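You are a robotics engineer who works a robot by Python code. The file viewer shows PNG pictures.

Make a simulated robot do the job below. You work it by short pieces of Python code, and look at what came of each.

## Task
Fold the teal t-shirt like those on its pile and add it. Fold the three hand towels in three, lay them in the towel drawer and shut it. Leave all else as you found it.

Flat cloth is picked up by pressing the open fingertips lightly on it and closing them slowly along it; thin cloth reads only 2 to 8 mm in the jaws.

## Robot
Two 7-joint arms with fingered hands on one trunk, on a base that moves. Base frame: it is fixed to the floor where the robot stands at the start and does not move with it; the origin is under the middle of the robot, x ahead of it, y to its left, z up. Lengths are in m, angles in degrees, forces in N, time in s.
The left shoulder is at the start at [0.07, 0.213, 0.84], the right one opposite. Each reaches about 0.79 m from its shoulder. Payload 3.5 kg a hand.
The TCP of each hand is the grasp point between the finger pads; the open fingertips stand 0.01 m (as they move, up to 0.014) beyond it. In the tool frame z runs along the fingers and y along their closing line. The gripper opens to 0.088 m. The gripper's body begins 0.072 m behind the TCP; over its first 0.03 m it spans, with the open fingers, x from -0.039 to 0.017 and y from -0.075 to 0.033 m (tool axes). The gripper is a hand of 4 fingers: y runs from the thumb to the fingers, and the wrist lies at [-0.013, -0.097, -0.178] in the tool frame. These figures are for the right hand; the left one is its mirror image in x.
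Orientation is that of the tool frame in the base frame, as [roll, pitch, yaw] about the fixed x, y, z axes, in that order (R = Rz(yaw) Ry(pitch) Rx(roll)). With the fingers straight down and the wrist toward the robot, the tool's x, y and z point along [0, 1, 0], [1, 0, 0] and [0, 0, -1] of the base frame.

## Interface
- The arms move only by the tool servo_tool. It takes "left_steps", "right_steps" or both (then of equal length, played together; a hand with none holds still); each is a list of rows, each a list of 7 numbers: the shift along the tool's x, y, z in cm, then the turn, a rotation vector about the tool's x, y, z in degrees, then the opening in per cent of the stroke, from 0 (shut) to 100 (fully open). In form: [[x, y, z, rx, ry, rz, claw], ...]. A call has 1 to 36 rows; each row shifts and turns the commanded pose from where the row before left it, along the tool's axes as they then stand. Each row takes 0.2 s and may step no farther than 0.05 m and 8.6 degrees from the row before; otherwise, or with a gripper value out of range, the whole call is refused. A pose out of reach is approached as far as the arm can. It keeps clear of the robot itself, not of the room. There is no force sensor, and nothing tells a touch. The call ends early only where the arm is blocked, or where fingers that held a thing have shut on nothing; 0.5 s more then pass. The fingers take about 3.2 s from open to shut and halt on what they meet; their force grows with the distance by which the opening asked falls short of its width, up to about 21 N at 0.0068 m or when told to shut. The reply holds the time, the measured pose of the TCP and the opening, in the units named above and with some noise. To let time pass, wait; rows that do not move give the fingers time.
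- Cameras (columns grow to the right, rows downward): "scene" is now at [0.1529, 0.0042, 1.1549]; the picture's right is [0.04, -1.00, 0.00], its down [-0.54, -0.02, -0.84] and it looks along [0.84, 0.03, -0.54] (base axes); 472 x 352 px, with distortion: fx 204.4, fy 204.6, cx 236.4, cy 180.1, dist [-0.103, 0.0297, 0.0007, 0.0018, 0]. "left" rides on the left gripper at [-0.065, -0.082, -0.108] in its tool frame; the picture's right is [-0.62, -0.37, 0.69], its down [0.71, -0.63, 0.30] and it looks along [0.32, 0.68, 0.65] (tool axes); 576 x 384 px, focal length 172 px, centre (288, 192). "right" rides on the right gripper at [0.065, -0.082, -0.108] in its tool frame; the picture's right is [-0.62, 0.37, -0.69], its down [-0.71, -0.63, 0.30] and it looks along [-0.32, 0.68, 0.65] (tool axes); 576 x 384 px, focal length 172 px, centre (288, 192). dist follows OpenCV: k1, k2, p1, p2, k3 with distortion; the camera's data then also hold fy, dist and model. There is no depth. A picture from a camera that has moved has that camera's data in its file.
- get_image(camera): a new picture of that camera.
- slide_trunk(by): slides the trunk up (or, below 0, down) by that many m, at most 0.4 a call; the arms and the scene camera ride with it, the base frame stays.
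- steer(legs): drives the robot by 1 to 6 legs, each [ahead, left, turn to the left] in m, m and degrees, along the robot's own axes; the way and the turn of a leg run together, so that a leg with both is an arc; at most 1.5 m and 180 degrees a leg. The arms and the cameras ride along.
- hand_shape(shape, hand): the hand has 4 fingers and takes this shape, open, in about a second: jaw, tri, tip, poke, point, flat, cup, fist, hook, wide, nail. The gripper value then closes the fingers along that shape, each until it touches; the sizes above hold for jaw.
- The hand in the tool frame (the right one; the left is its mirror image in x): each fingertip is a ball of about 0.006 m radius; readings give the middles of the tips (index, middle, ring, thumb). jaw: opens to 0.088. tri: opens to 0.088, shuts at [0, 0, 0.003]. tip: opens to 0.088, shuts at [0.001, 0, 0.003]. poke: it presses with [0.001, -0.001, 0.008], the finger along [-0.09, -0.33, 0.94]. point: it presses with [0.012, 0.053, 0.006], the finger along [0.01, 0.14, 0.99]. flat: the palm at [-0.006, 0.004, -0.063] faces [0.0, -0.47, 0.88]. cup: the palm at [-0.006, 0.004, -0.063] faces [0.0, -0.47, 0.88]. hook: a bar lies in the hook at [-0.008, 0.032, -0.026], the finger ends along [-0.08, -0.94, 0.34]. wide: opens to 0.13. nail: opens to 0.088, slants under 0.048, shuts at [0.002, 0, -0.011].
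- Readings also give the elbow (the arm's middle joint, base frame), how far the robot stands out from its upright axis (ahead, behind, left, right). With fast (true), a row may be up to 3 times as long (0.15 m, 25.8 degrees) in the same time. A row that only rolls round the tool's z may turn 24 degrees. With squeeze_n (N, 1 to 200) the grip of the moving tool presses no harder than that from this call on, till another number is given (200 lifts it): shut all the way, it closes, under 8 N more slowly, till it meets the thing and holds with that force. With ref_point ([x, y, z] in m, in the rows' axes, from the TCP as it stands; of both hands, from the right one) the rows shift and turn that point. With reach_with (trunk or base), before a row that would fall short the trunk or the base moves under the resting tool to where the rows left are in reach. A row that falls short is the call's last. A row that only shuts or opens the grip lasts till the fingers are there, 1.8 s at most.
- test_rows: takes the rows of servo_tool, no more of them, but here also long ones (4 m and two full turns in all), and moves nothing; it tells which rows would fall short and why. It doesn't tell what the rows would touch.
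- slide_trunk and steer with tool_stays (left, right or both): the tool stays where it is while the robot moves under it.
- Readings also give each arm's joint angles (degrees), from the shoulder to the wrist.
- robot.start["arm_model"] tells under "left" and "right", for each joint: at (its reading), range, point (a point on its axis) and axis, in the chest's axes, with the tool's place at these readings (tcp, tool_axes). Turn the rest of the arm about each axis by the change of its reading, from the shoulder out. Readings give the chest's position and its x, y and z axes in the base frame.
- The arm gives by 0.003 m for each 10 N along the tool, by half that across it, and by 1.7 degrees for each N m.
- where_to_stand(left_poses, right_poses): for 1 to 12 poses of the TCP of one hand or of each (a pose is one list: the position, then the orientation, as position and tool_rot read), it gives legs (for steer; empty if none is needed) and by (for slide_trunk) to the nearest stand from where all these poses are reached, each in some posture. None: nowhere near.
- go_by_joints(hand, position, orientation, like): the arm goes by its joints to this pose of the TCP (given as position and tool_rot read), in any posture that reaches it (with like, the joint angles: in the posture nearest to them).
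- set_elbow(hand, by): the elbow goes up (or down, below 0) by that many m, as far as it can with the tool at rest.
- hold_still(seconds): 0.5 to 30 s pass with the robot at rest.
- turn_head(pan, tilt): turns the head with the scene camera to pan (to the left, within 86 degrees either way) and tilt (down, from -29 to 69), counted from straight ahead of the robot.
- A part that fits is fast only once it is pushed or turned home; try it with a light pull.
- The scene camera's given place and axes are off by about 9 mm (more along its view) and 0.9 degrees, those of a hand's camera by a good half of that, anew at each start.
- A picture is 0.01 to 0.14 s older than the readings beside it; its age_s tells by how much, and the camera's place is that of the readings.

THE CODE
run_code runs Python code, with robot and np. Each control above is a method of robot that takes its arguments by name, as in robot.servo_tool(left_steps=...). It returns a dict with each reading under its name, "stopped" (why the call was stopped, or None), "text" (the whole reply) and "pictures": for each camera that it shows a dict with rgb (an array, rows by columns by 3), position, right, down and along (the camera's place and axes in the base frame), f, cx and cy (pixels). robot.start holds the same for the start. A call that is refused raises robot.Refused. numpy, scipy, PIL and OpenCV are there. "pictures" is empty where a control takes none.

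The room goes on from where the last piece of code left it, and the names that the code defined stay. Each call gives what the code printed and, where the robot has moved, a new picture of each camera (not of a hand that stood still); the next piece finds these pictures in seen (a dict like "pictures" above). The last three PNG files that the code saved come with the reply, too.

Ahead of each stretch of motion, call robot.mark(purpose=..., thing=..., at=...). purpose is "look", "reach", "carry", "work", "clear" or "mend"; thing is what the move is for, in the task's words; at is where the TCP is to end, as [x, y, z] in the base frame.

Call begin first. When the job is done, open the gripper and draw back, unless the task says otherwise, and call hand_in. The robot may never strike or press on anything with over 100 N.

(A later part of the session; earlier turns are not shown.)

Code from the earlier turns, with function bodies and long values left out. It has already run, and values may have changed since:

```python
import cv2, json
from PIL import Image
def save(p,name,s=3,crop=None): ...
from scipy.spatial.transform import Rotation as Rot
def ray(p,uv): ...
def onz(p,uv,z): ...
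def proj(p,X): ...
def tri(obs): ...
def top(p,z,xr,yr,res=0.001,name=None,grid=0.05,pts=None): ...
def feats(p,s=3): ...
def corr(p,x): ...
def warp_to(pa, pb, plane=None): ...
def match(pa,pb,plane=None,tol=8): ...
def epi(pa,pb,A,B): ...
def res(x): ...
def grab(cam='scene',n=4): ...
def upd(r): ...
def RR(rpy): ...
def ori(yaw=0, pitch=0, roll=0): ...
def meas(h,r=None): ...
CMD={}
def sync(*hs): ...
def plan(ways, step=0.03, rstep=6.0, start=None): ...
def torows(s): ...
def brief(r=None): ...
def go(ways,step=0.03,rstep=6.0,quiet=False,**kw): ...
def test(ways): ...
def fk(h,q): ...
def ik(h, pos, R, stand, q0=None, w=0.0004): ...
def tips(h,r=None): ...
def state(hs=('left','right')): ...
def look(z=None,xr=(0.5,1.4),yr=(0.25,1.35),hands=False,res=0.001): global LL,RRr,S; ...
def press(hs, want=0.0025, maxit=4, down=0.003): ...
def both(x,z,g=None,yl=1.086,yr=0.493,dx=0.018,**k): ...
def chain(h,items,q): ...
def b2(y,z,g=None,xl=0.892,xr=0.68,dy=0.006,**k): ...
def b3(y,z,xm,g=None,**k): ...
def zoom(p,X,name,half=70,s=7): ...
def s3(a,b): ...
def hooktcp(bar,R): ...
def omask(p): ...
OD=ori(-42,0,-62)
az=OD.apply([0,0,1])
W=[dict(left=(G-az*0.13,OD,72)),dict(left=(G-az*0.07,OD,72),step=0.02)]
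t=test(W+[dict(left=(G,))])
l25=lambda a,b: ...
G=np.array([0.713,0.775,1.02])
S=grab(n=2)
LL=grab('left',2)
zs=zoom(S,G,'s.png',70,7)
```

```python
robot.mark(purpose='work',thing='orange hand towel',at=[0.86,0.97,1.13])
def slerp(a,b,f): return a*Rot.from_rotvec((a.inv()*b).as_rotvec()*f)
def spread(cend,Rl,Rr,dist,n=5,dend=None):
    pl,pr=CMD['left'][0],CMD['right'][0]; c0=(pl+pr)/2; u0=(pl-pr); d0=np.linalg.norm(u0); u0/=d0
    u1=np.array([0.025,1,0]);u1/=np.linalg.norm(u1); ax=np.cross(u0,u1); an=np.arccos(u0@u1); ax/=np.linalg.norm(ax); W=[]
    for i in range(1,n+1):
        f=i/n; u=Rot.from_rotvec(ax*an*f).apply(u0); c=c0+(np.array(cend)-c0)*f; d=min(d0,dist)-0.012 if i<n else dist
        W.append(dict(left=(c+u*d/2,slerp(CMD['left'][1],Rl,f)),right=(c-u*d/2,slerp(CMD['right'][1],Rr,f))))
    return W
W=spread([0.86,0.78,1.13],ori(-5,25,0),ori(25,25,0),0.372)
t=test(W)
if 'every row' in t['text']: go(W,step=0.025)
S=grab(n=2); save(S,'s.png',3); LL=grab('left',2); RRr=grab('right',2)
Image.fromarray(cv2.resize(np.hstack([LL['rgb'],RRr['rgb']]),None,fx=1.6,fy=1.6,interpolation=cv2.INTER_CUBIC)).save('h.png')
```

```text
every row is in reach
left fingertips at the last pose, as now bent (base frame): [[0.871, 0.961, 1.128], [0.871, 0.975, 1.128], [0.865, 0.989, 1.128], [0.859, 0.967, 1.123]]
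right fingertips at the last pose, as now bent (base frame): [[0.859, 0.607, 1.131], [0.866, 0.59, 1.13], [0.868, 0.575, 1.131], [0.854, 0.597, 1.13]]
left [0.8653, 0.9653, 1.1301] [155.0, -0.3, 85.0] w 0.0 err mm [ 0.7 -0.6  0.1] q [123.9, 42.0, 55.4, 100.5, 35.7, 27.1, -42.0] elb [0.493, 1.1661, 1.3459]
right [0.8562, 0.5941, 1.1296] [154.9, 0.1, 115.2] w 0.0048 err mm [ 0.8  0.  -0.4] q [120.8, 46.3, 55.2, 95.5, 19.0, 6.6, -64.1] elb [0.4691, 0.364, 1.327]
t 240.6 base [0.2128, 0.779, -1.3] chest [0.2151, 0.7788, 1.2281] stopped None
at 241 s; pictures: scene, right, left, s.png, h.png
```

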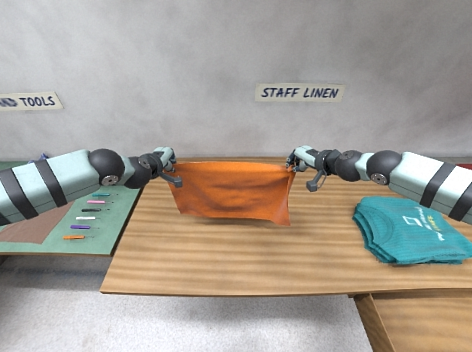

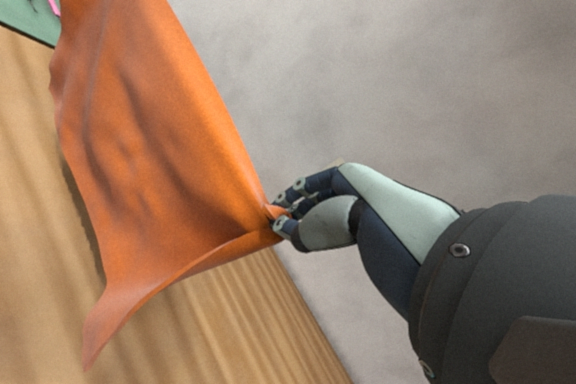

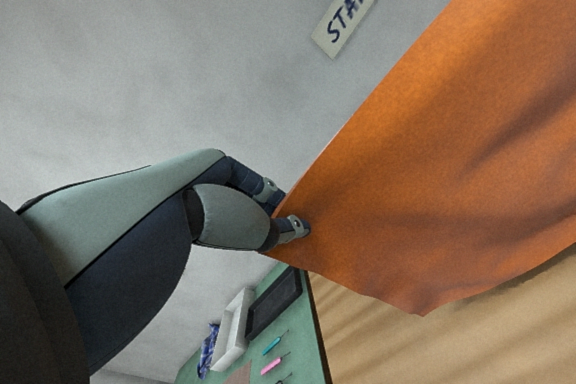

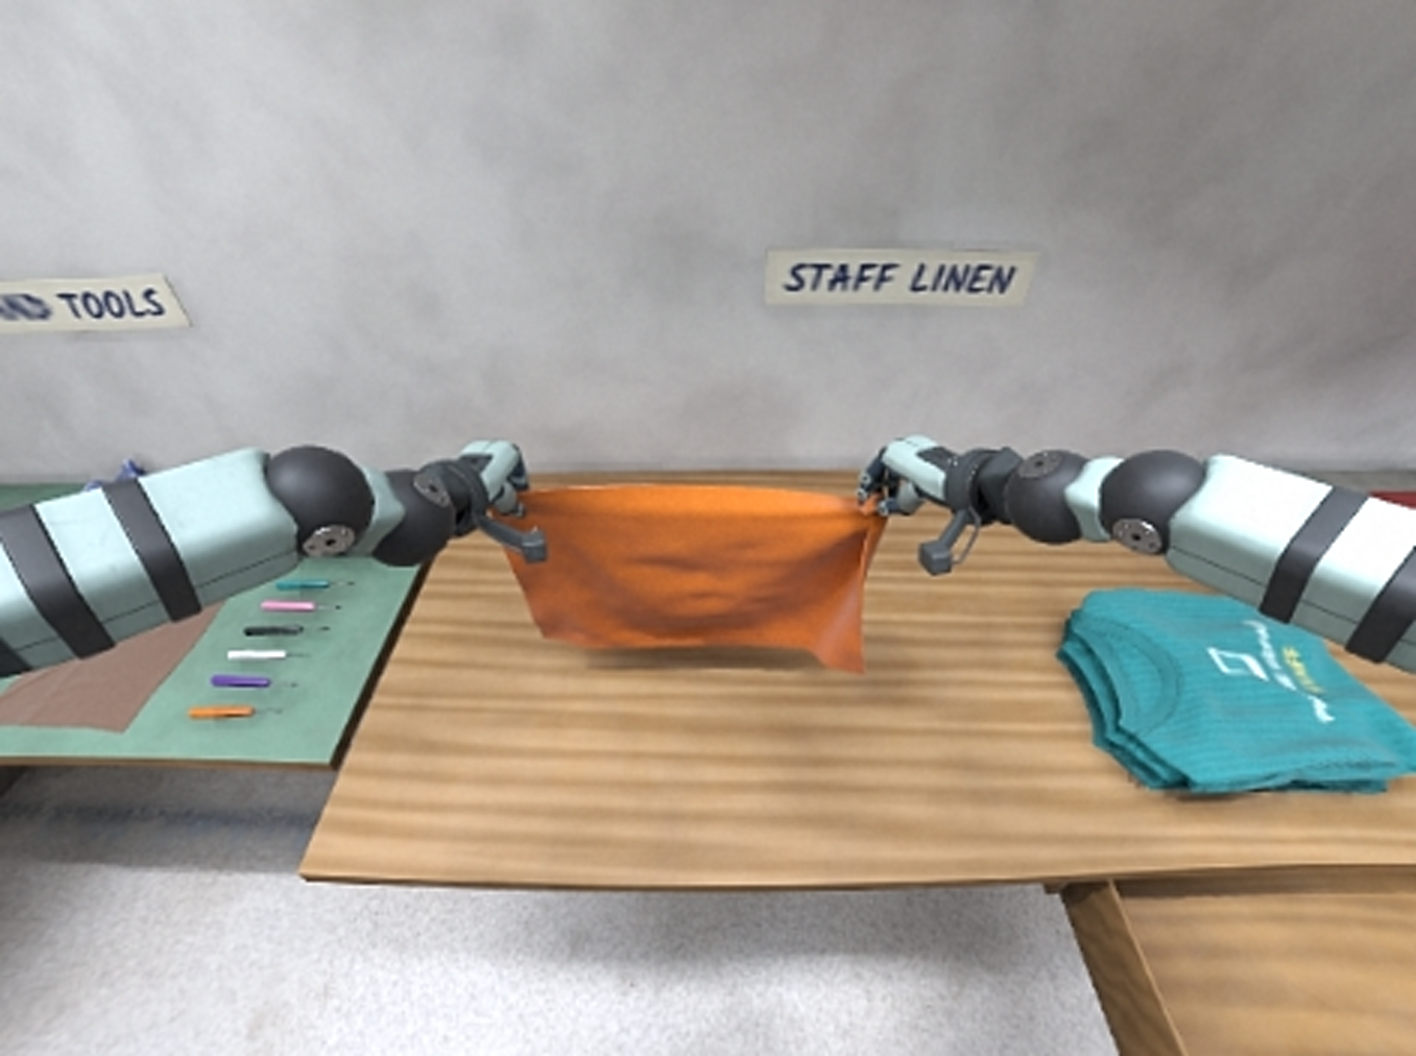

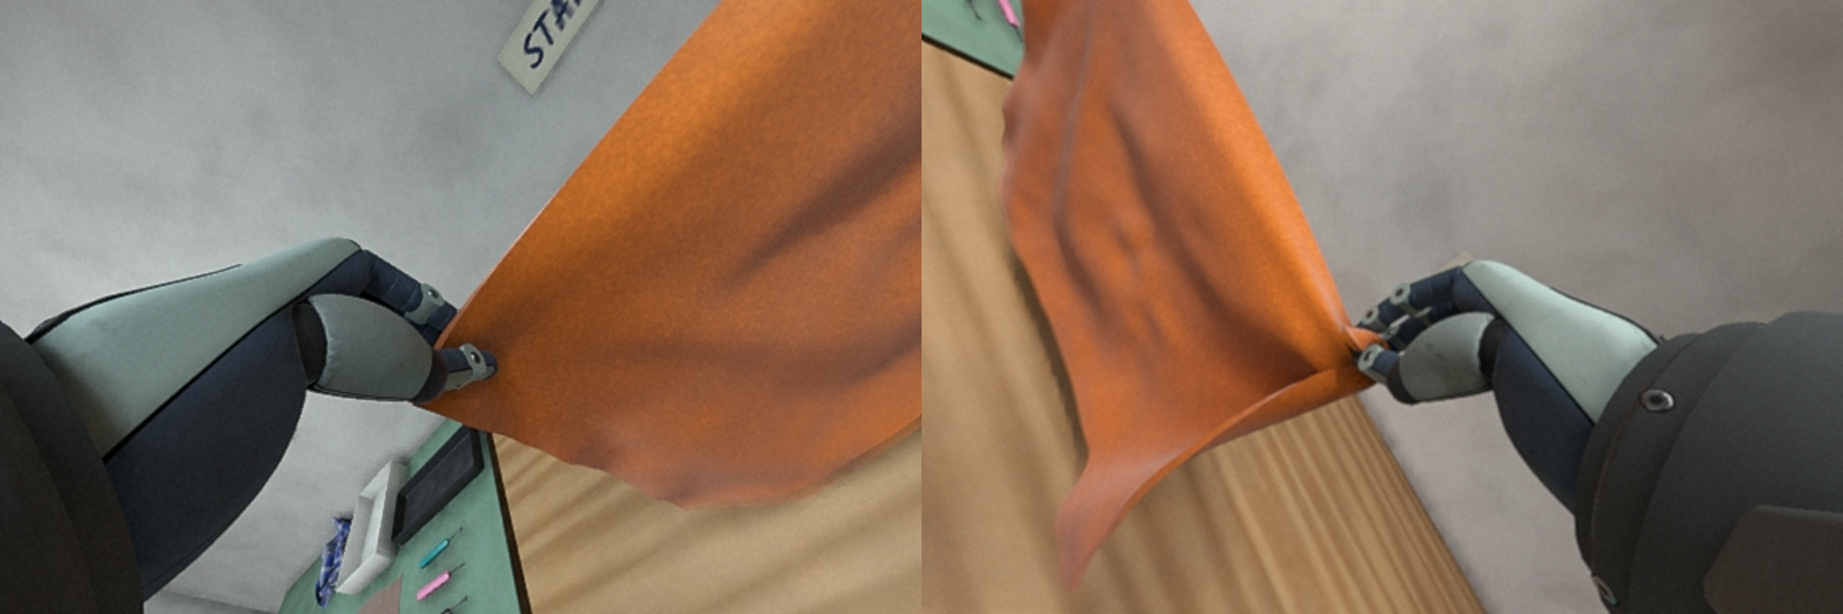

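```python
W=[dict(left=([0.90,0.966,1.09],ori(-3,28)),right=([0.89,0.592,1.09],ori(85,15)))]
t=test(W)
if 'every row' in t['text']: go(W,step=0.02,rstep=7)
def hands(n=2):
    global S,LL,RRr
    S=grab(n=n); save(S,'s.png',3); LL=grab('left',n); RRr=grab('right',n)
    Image.fromarray(cv2.resize(np.hstack([LL['rgb'],RRr['rgb']]),None,fx=1.6,fy=1.6,interpolation=cv2.INTER_CUBIC)).save('h.png')
hands()
```

```text
right hand would fall short: row 3 (row 3: the arm is stretched; short by 0.009 m and 10.0 degrees; no clear posture reaches the last pose from here; it does with the base 0.1 m ahead and 0.0 to the left; it does with the tool turned by [-3.0, -29.0, -8.0] degrees about the base axes; with reach_with the robot looks for a place from which the rows are in reach)
left fingertips at the last pose, as now bent (base frame): [[0.907, 0.961, 1.089], [0.905, 0.975, 1.088], [0.9, 0.989, 1.088], [0.895, 0.966, 1.084]]
right fingertips at the last pose, as now bent (base frame): [[0.88, 0.601, 1.089], [0.899, 0.6, 1.089], [0.913, 0.594, 1.091], [0.887, 0.591, 1.089]]
at 244 s; pictures: scene, s.png, h.png
```

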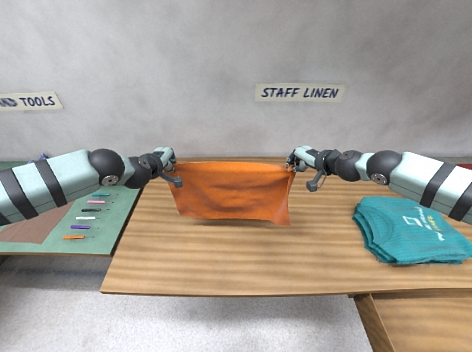

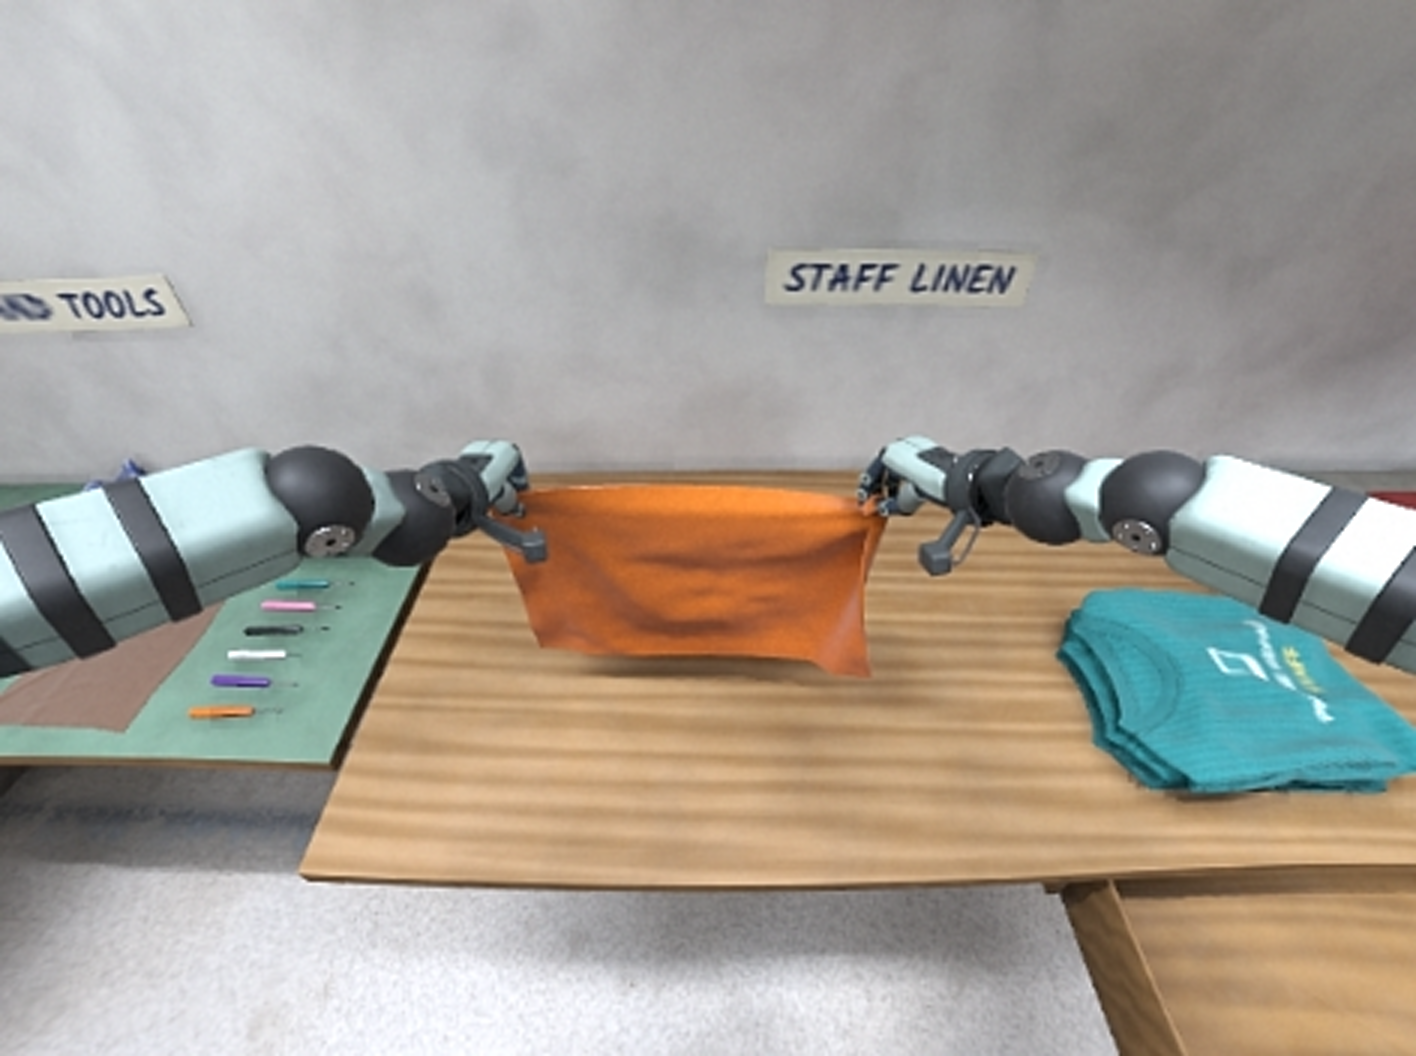

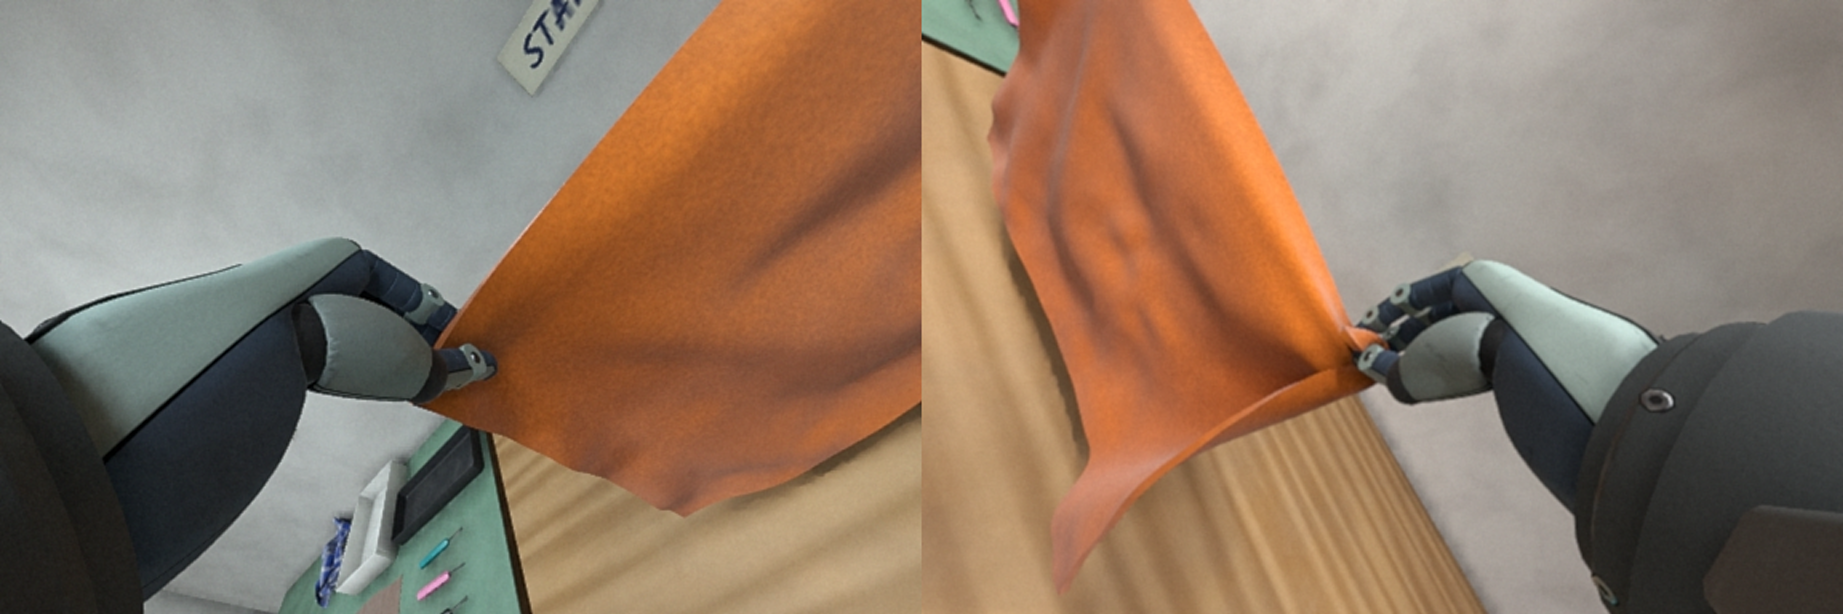

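```python
upd(robot.steer(legs=[[0.095,-0.02,0]])); sync()
W=[dict(left=([0.91,0.966,1.09],ori(-3,28)),right=([0.90,0.592,1.09],ori(80,15)))]
t=test(W)
if 'every row' in t['text']: go(W,step=0.02,rstep=7)
hands()
```

```text
every row is in reach
left fingertips at the last pose, as now bent (base frame): [[0.916, 0.961, 1.09], [0.914, 0.975, 1.088], [0.909, 0.989, 1.089], [0.905, 0.966, 1.085]]
right fingertips at the last pose, as now bent (base frame): [[0.891, 0.603, 1.089], [0.909, 0.601, 1.09], [0.923, 0.593, 1.091], [0.896, 0.592, 1.09]]
left [0.9097, 0.9662, 1.0897] [152.1, 0.1, 87.2] w 0.0 err mm [-0.3  0.2 -0.3] q [123.4, 51.0, 50.4, 115.6, 30.6, 41.0, -43.1] elb [0.5629, 1.18, 1.325]
right [0.8999, 0.5934, 1.0897] [164.8, 0.3, 170.1] w 0.0048 err mm [-0.1  1.4 -0.3] q [114.5, 35.1, 47.0, 67.9, 6.7, -56.3, -94.2] elb [0.606, 0.3862, 1.3151]
t 248.2 base [0.3041, 0.7571, -1.1] chest [0.3092, 0.7577, 1.2282] stopped None
at 249 s; pictures: scene, right, left, s.png, h.png
```

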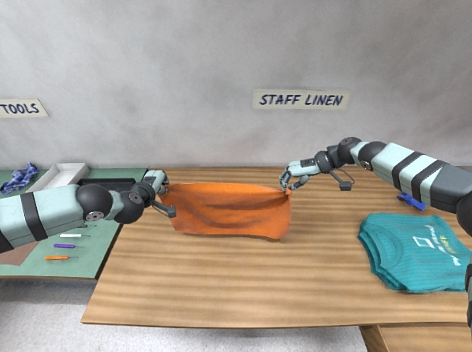

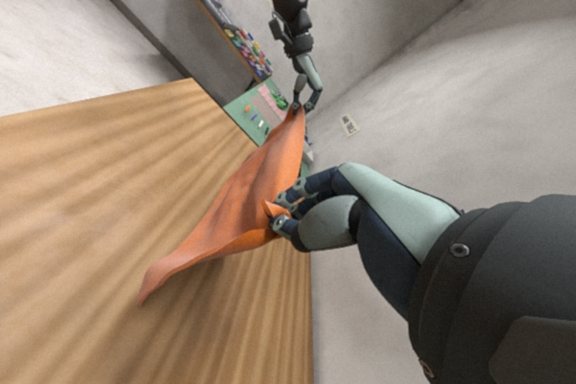

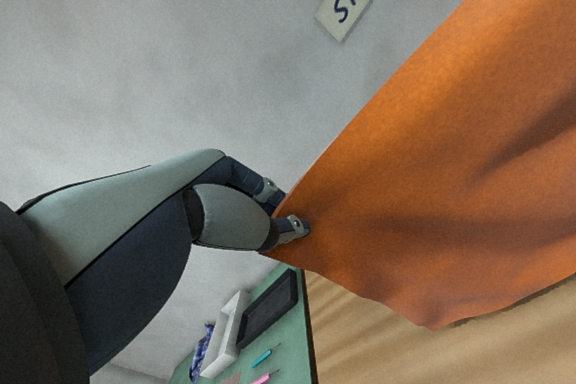

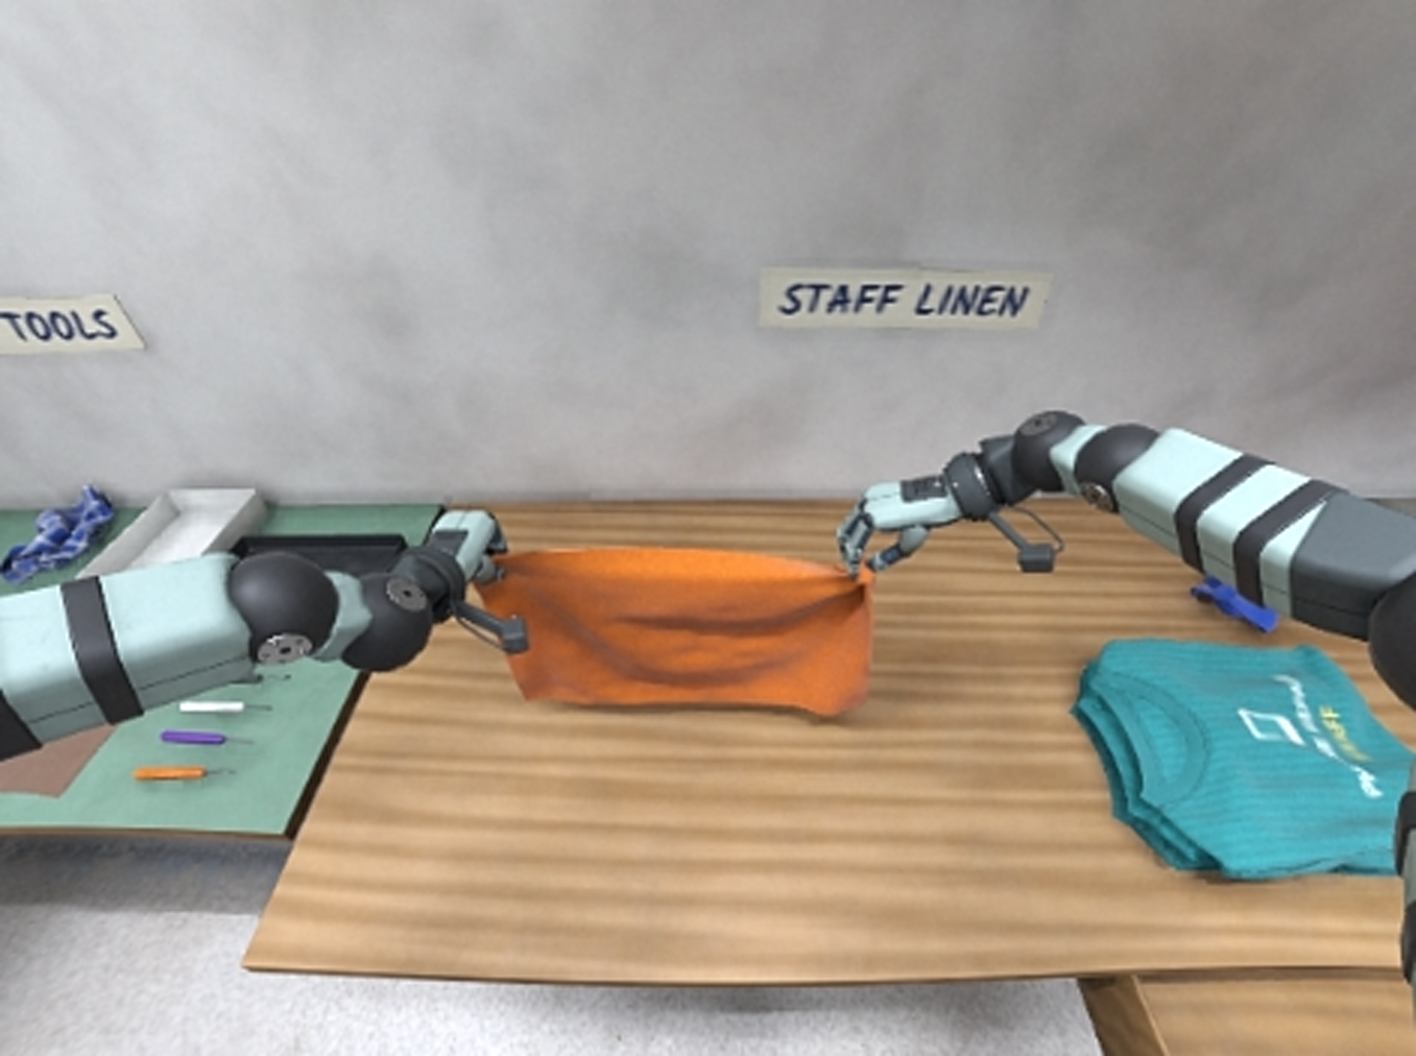

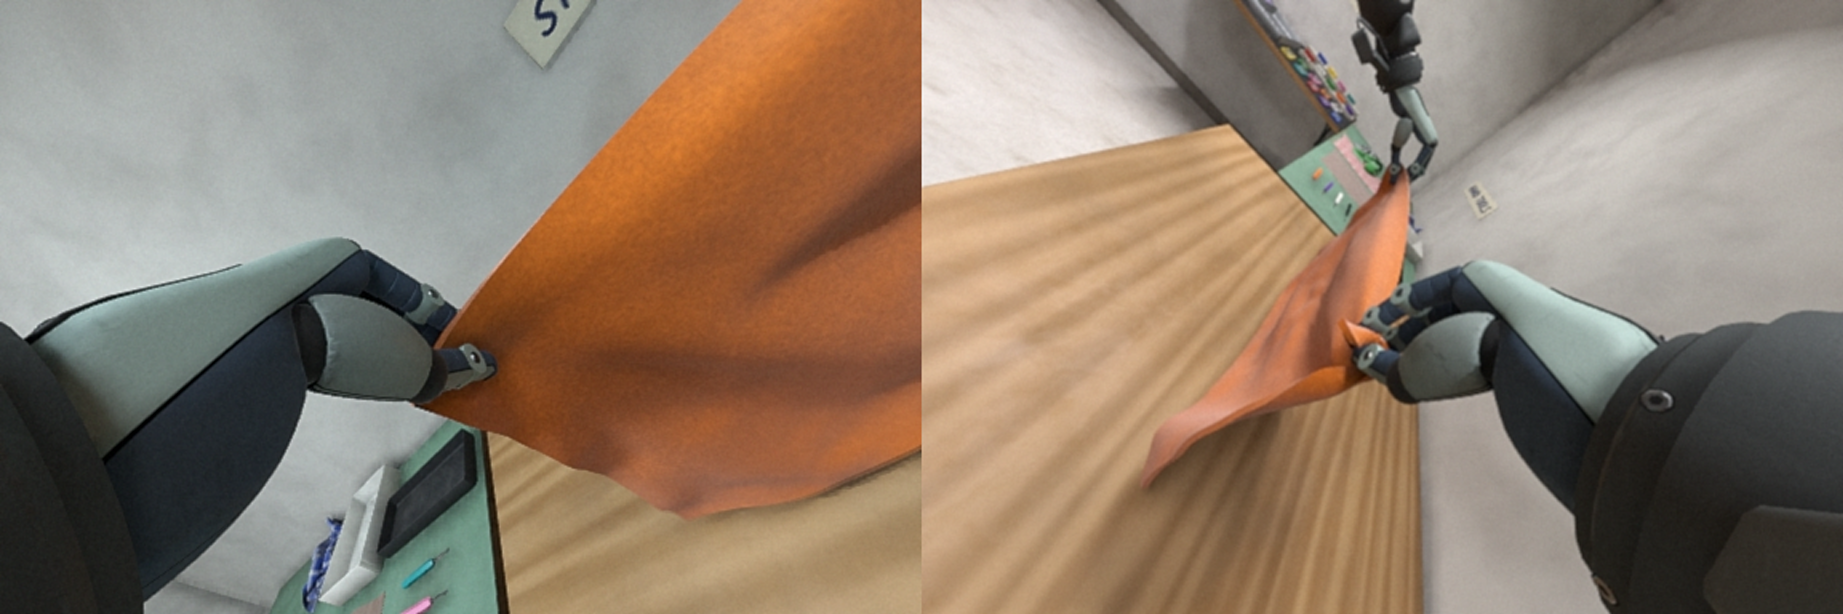

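```python
def lay(x,z,Rl=None,Rr=None,g=None,yl=0.966,yr=0.591,**k): return dict(left=([x,yl,z],Rl,g),right=([x-0.01,yr,z+0.003],Rr,g),**k)
W=[lay(0.90,1.05),lay(0.80,0.94,ori(-8,20),ori(80,8)),lay(0.715,0.85,ori(-10,14),ori(78,2)),lay(0.68,0.82,ori(-10,12),ori(76,0),step=0.014)]
t=test(W)
if 'every row' in t['text']: go(W,step=0.02)
hands(); top(S,0.803,(0.55,1.05),(0.45,1.15),res=0.0006,name='t.png');
```

```text
every row is in reach
left fingertips at the last pose, as now bent (base frame): [[0.686, 0.96, 0.818], [0.685, 0.975, 0.817], [0.682, 0.989, 0.819], [0.674, 0.968, 0.816]]
right fingertips at the last pose, as now bent (base frame): [[0.662, 0.602, 0.82], [0.681, 0.597, 0.82], [0.693, 0.59, 0.823], [0.667, 0.592, 0.823]]
left [0.6793, 0.9669, 0.8198] [168.0, 0.0, 80.2] w 0.0 err mm [-0.7  0.9 -0.2] q [75.3, 55.1, 26.2, 127.1, -56.1, 51.6, -112.8] elb [0.5501, 1.1999, 1.158]
right [0.6699, 0.5916, 0.8245] [179.9, 0.2, 166.2] w 0.005 err mm [-0.1  0.6  1.5] q [99.4, 47.0, 30.0, 114.6, 3.1, -0.6, -113.9] elb [0.5791, 0.3331, 1.2378]
t 255.9 base [0.3041, 0.7571, -1.1] chest [0.3078, 0.7573, 1.2282] stopped None
at 256 s; pictures: scene, right, left, s.png, h.png, t.png
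```

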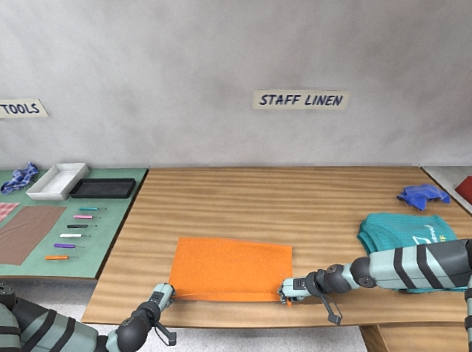

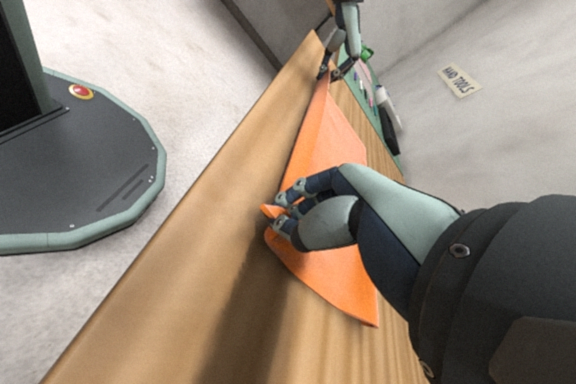

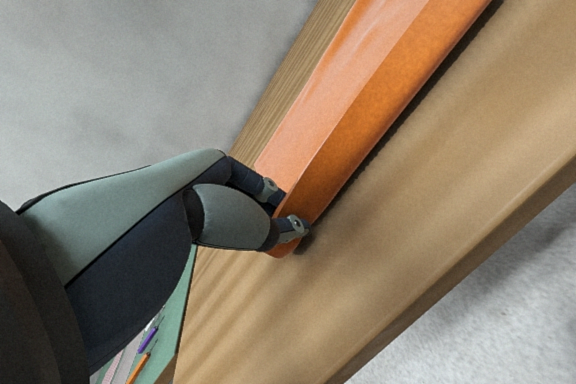

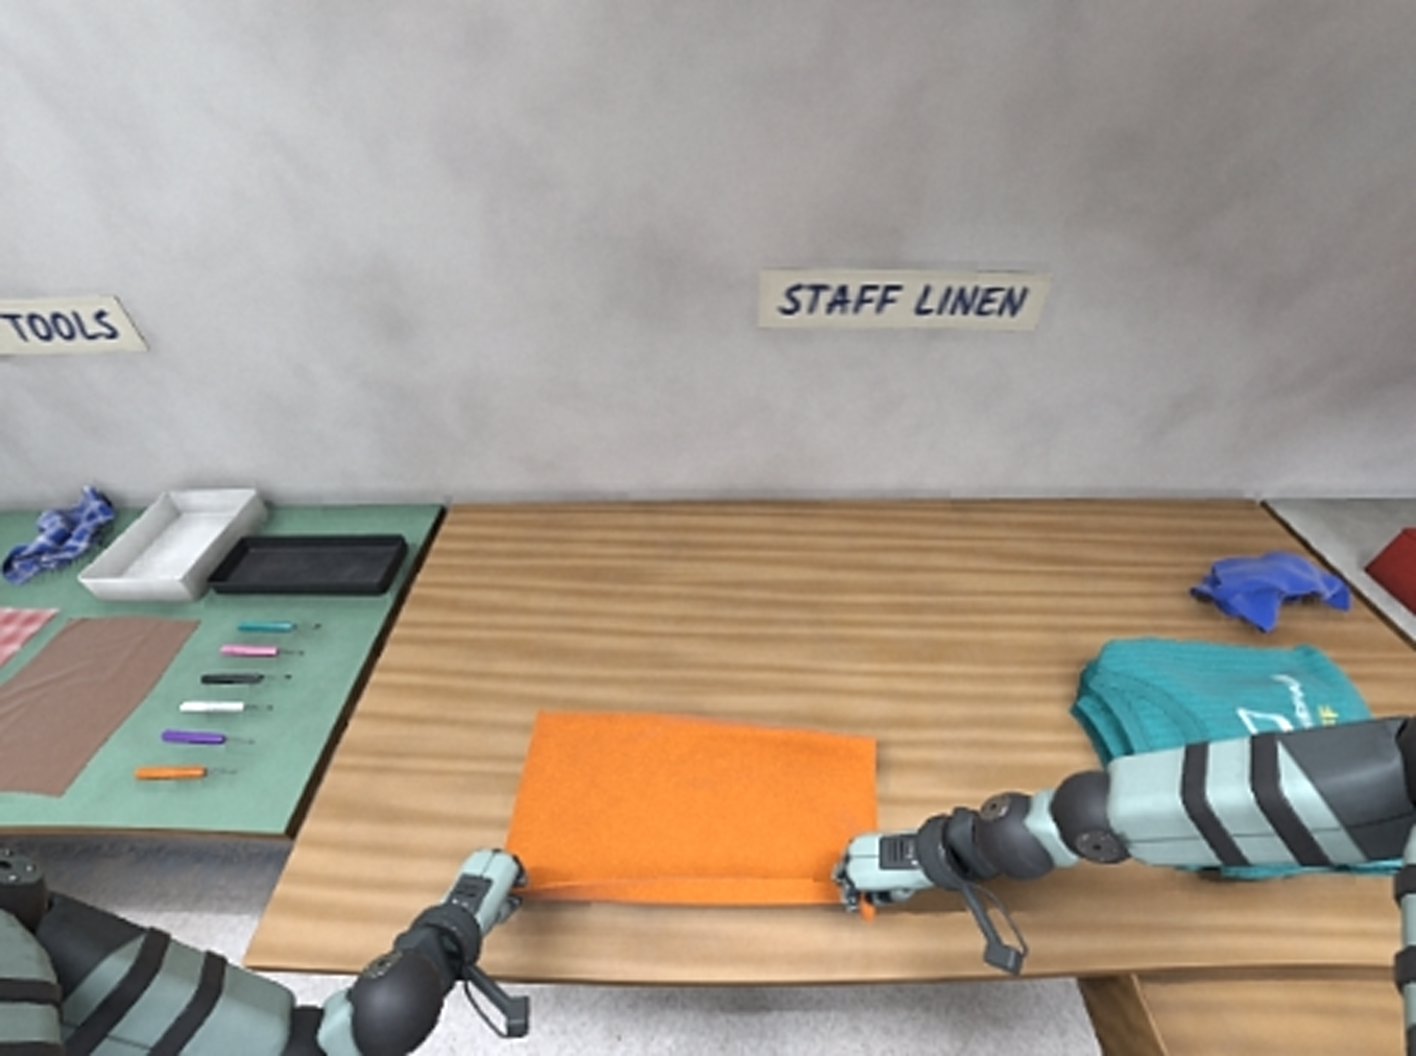

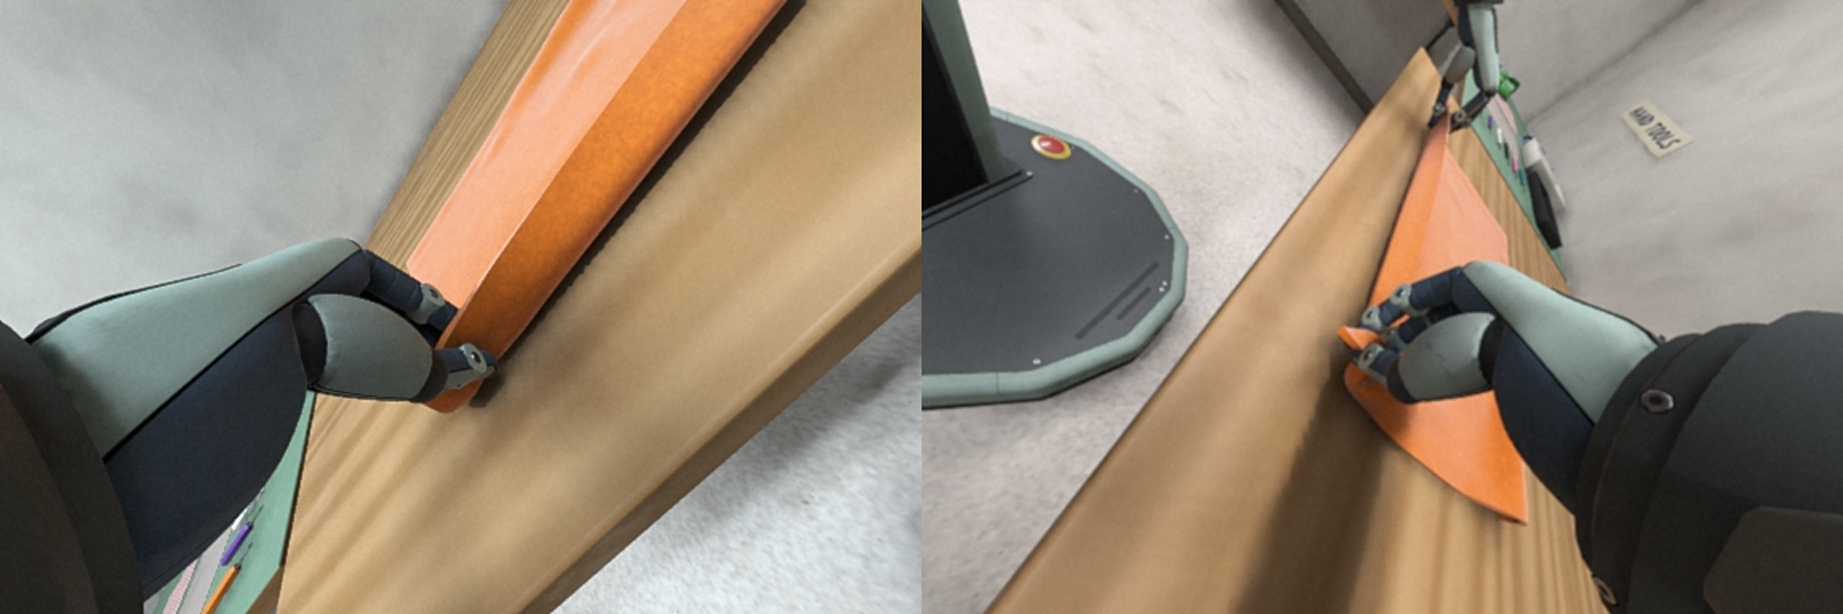

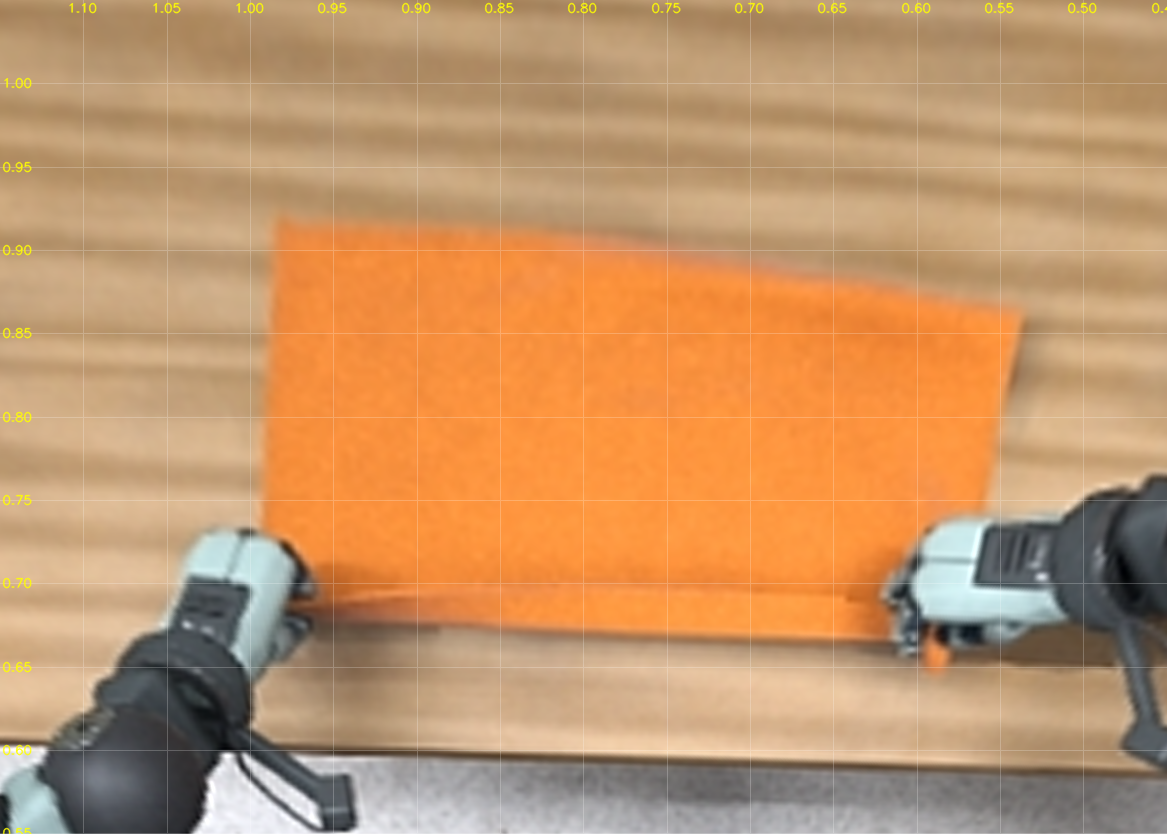

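```python
robot.mark(purpose='clear',thing='orange hand towel',at=[0.66,0.99,0.9])
W=[dict(left=([0.672,0.966,0.816],None,15),right=([0.666,0.591,0.821],None,20),n=3),dict(left=([0.635,0.966,0.816],ori(-12,10),40),right=([0.645,0.583,0.821],None,50),n=6),
   dict(left=([0.635,0.972,0.86],ori(-25,5),65),right=([0.645,0.58,0.865],None,65),step=0.015),dict(left=([0.68,1.02,0.93],ori(-50),70),right=([0.66,0.54,0.93],ori(80),70))]
t=test(W)
if 'every row' in t['text']: go(W,step=0.025)
hands(); top(S,0.803,(0.55,1.05),(0.45,1.15),res=0.0006,name='t.png');
```

```text
every row is in reach
left fingertips at the last pose, as now bent (base frame): [[0.679, 1.012, 0.926], [0.689, 1.023, 0.926], [0.696, 1.036, 0.929], [0.675, 1.025, 0.927]]
right fingertips at the last pose, as now bent (base frame): [[0.651, 0.55, 0.927], [0.669, 0.548, 0.927], [0.683, 0.54, 0.93], [0.657, 0.541, 0.93]]
left [0.6792, 1.0201, 0.9305] [-179.9, 0.0, 40.0] w 0.0602 err mm [-0.8  0.1  0.5] q [147.5, 55.6, -11.9, 129.4, -2.0, 0.1, -95.4] elb [0.4951, 1.213, 1.35]
right [0.6591, 0.5392, 0.9296] [-180.0, 0.0, 170.1] w 0.061 err mm [-0.9 -0.8 -0.4] q [128.6, 61.5, 22.2, 124.8, 20.7, -14.7, -116.1] elb [0.499, 0.2859, 1.3021]
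t 260.1 base [0.3041, 0.7571, -1.1] chest [0.3072, 0.757, 1.2287] stopped None
at 260 s; pictures: scene, right, left, s.png, h.png, t.png
```

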